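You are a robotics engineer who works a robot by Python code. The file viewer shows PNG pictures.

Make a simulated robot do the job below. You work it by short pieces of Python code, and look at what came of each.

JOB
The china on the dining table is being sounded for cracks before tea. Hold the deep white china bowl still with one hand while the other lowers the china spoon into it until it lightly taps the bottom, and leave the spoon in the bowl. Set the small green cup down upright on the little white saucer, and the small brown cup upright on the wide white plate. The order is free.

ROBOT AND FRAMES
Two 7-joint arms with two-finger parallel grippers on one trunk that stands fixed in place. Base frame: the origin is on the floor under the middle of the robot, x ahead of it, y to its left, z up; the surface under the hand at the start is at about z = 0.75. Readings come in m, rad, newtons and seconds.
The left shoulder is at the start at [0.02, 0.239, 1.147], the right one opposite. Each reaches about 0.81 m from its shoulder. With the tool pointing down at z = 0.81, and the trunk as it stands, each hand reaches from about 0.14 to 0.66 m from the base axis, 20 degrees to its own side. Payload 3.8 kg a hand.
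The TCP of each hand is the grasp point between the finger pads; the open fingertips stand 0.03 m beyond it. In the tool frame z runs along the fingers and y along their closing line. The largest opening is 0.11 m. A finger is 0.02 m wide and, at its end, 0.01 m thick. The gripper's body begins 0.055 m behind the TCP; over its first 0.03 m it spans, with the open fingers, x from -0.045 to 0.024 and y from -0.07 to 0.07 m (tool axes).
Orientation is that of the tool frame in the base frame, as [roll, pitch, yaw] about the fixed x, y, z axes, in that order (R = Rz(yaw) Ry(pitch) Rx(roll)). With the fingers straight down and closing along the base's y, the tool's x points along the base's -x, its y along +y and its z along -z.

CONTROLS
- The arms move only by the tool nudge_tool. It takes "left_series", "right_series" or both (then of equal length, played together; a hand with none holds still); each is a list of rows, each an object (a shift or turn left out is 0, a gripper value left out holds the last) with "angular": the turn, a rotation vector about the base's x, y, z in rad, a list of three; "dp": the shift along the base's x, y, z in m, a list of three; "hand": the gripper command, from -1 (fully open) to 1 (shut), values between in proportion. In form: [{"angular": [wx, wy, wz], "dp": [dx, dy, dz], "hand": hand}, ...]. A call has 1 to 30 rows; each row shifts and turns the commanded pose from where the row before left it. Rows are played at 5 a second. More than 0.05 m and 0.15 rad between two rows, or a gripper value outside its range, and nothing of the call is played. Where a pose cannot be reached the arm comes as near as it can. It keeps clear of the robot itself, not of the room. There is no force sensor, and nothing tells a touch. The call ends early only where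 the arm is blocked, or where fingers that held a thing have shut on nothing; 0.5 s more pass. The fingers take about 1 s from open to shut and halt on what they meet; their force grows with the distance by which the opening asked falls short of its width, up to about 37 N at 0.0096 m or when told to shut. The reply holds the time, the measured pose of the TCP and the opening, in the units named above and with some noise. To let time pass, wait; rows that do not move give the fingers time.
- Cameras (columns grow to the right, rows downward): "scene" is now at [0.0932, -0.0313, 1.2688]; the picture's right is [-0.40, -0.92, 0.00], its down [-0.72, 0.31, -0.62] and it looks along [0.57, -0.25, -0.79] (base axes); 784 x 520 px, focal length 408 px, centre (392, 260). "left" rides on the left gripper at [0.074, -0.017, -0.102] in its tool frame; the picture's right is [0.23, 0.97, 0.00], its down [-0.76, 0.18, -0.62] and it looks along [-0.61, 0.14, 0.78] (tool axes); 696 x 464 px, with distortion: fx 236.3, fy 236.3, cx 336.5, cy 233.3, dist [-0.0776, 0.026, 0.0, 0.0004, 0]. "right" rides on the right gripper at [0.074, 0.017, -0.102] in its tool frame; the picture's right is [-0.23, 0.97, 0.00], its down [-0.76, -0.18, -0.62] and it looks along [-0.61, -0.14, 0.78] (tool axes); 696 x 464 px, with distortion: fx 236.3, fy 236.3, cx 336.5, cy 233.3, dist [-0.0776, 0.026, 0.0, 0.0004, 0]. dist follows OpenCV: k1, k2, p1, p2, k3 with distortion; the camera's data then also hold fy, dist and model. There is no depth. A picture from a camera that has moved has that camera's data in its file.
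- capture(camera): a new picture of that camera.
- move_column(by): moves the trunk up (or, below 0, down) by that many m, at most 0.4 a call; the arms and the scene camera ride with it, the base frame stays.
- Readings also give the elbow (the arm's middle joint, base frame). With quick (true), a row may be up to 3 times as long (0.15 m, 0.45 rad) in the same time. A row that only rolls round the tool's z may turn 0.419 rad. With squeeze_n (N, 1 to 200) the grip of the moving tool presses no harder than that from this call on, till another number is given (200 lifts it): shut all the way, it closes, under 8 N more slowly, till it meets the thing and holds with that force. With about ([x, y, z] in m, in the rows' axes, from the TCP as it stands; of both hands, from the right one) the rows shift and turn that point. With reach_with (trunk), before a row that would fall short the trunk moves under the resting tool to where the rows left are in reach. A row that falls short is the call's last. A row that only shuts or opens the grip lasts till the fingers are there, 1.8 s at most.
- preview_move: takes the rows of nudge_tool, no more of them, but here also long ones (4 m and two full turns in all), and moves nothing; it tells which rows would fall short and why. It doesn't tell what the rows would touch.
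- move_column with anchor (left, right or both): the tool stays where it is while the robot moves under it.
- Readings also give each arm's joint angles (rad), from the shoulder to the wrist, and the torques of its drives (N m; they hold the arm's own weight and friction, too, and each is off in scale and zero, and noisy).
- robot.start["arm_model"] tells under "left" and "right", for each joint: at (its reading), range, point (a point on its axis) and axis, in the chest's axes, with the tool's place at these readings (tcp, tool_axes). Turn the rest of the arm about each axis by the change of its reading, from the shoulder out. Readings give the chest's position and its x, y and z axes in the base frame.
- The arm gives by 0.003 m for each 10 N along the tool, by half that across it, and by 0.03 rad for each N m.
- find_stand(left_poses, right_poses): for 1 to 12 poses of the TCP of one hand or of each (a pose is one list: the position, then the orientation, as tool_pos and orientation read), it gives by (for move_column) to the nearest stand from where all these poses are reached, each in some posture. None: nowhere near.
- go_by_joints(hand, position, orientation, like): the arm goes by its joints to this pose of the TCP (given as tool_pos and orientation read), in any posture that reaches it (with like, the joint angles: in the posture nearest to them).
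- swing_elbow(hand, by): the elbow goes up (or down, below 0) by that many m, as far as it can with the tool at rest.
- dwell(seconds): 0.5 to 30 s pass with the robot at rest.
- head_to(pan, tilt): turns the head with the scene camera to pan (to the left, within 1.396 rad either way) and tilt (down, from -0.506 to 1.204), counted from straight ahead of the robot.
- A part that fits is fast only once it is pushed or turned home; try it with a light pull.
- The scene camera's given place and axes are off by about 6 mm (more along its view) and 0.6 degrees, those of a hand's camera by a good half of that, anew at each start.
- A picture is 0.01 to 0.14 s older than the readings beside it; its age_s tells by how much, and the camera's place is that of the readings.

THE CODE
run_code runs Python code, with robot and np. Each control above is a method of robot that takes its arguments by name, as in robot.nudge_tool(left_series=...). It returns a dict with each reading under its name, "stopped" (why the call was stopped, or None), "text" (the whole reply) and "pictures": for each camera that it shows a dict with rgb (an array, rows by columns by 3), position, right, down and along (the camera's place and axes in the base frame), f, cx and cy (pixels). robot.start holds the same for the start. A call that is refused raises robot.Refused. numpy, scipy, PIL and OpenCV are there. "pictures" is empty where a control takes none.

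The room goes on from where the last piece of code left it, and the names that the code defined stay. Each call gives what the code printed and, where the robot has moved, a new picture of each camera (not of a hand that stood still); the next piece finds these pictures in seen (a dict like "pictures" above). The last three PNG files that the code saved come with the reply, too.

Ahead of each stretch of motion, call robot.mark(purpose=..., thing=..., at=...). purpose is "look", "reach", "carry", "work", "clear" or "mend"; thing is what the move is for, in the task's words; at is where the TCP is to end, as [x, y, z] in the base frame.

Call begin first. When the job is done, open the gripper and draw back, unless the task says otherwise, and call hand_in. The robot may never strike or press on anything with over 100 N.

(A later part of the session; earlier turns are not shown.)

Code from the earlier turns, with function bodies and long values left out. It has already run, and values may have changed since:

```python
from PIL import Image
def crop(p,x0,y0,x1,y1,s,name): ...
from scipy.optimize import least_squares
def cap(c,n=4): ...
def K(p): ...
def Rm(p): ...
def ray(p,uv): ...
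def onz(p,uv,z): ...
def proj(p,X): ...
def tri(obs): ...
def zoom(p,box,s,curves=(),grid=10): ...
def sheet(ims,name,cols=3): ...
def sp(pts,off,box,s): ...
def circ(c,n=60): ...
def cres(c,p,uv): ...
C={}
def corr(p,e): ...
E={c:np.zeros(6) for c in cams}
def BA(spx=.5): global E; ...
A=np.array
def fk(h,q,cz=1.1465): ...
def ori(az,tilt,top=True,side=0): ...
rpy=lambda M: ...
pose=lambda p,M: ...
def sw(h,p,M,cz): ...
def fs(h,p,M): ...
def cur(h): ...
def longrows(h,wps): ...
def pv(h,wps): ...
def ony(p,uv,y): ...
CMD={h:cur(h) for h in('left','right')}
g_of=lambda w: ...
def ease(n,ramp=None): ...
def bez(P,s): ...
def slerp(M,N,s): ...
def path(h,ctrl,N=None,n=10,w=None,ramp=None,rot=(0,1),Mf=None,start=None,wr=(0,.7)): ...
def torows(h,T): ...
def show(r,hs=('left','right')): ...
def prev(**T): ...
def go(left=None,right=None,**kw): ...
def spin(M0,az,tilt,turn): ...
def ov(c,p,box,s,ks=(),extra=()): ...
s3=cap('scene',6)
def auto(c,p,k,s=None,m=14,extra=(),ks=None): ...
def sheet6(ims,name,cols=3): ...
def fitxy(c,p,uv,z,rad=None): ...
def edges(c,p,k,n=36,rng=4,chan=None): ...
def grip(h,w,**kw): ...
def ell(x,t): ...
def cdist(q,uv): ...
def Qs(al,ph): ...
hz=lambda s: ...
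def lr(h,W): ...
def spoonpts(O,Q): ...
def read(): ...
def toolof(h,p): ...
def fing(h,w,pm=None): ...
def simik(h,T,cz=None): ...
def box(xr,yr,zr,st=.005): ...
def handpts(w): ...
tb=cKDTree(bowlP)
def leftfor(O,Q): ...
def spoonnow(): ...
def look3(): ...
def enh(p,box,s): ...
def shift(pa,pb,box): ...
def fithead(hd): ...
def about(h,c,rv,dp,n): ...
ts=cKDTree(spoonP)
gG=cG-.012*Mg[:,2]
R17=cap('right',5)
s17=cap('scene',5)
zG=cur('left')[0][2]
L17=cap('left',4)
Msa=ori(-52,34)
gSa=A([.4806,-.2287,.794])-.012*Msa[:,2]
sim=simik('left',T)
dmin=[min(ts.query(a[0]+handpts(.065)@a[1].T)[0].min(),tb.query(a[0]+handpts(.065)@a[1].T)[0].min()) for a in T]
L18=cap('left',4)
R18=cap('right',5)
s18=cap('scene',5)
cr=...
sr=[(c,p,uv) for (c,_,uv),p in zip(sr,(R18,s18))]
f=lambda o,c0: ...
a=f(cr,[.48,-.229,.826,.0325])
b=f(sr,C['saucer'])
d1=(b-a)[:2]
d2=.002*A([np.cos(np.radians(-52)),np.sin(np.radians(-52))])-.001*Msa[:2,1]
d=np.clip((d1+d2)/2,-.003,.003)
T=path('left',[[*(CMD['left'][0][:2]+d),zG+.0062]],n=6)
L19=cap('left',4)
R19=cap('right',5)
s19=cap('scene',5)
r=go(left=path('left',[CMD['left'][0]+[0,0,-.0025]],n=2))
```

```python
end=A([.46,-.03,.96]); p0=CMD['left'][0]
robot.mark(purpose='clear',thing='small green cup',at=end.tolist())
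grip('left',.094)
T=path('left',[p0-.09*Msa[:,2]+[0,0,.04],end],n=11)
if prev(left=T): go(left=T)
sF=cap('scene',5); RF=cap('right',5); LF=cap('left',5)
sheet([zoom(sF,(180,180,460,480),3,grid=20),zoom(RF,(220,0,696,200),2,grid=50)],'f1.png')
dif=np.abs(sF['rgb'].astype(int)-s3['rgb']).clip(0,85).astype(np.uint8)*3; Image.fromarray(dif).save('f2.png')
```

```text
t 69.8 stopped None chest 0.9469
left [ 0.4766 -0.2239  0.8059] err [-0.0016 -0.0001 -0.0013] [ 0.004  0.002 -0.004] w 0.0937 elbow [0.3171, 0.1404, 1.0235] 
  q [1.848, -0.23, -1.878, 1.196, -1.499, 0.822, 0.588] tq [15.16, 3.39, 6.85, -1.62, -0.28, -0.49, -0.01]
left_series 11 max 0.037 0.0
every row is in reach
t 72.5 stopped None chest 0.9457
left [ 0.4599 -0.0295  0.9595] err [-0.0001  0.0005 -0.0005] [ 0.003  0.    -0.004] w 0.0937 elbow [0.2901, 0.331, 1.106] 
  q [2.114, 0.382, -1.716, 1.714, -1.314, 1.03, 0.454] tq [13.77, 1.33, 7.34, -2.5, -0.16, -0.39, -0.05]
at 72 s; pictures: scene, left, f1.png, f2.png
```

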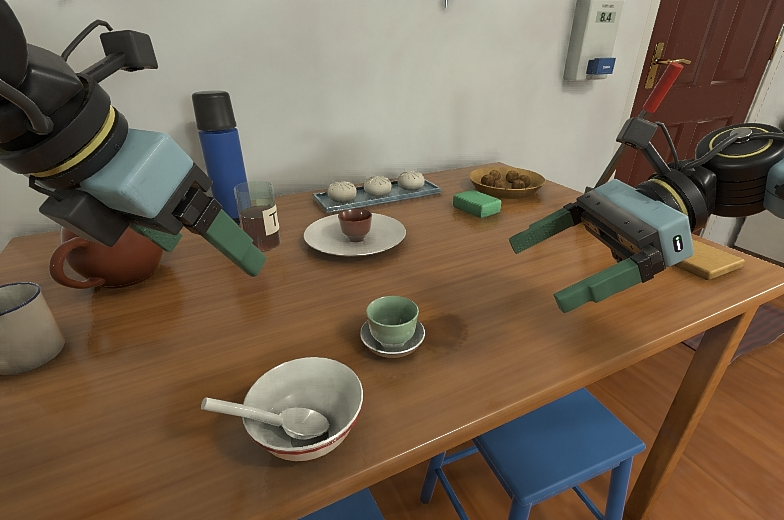

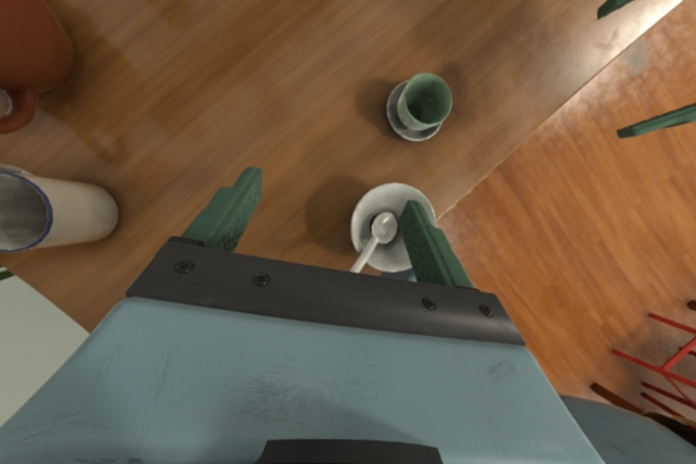

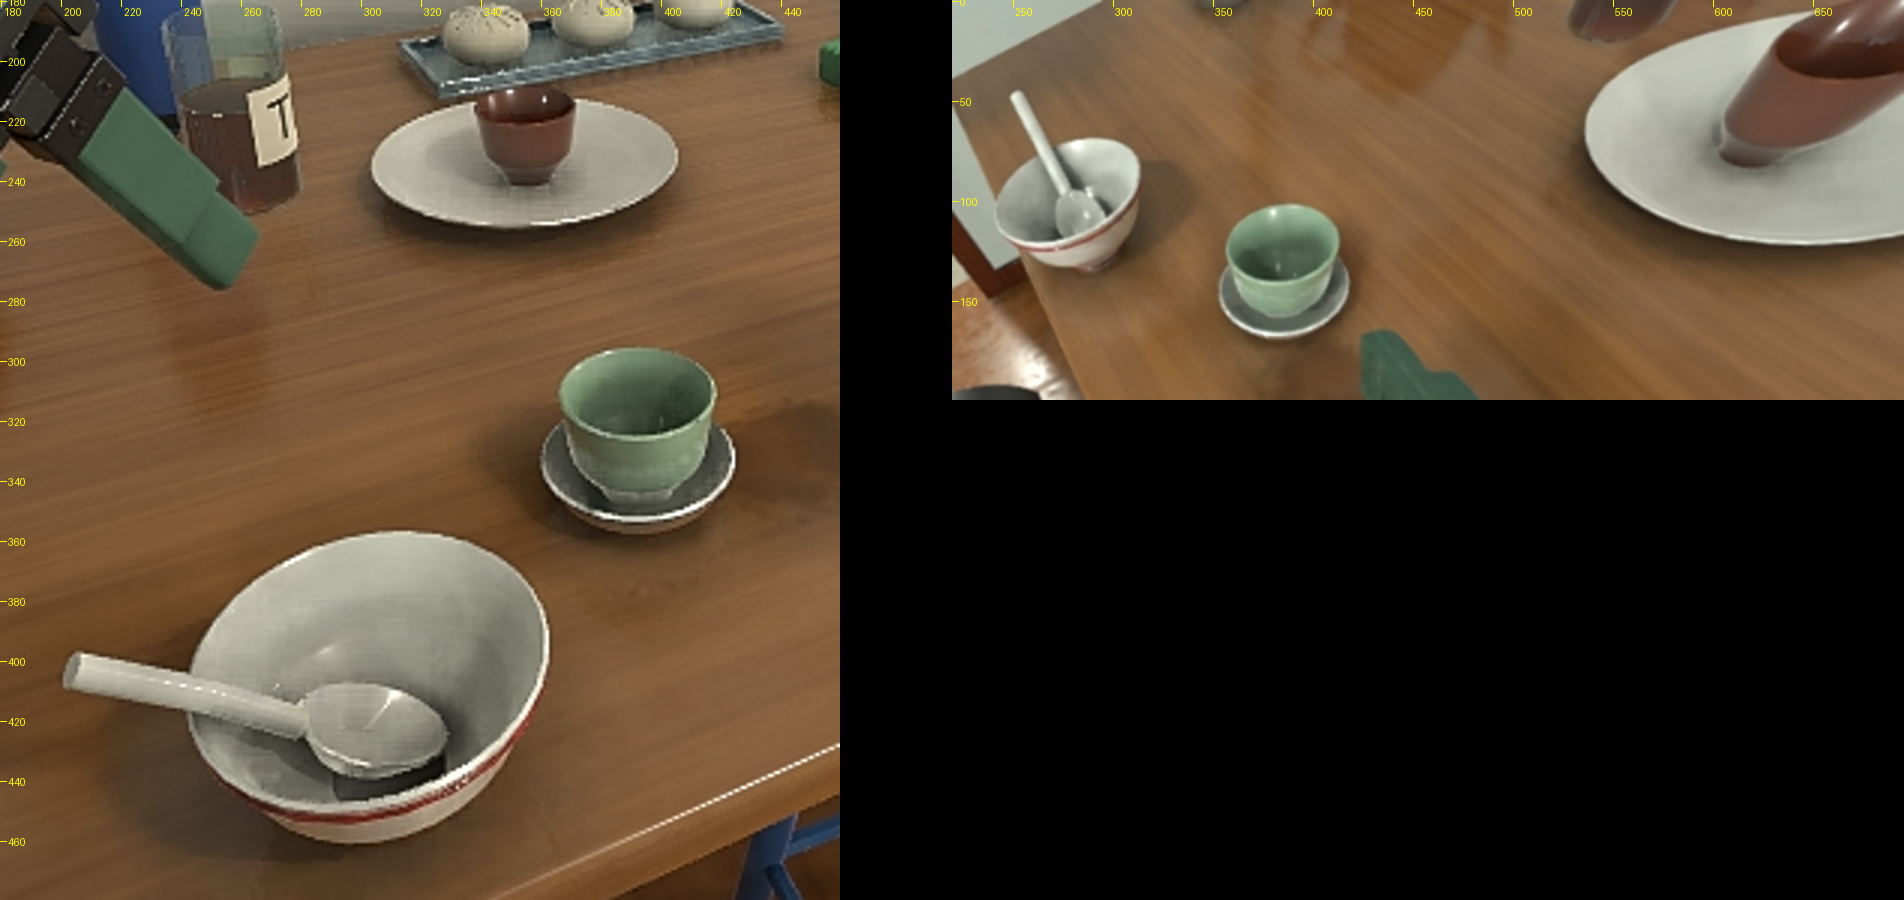

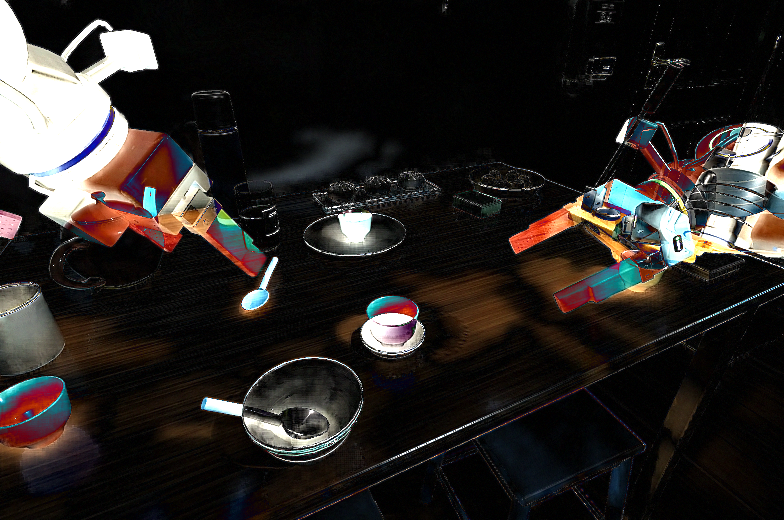

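Request:
hand_in()

```text
Handed in.
```

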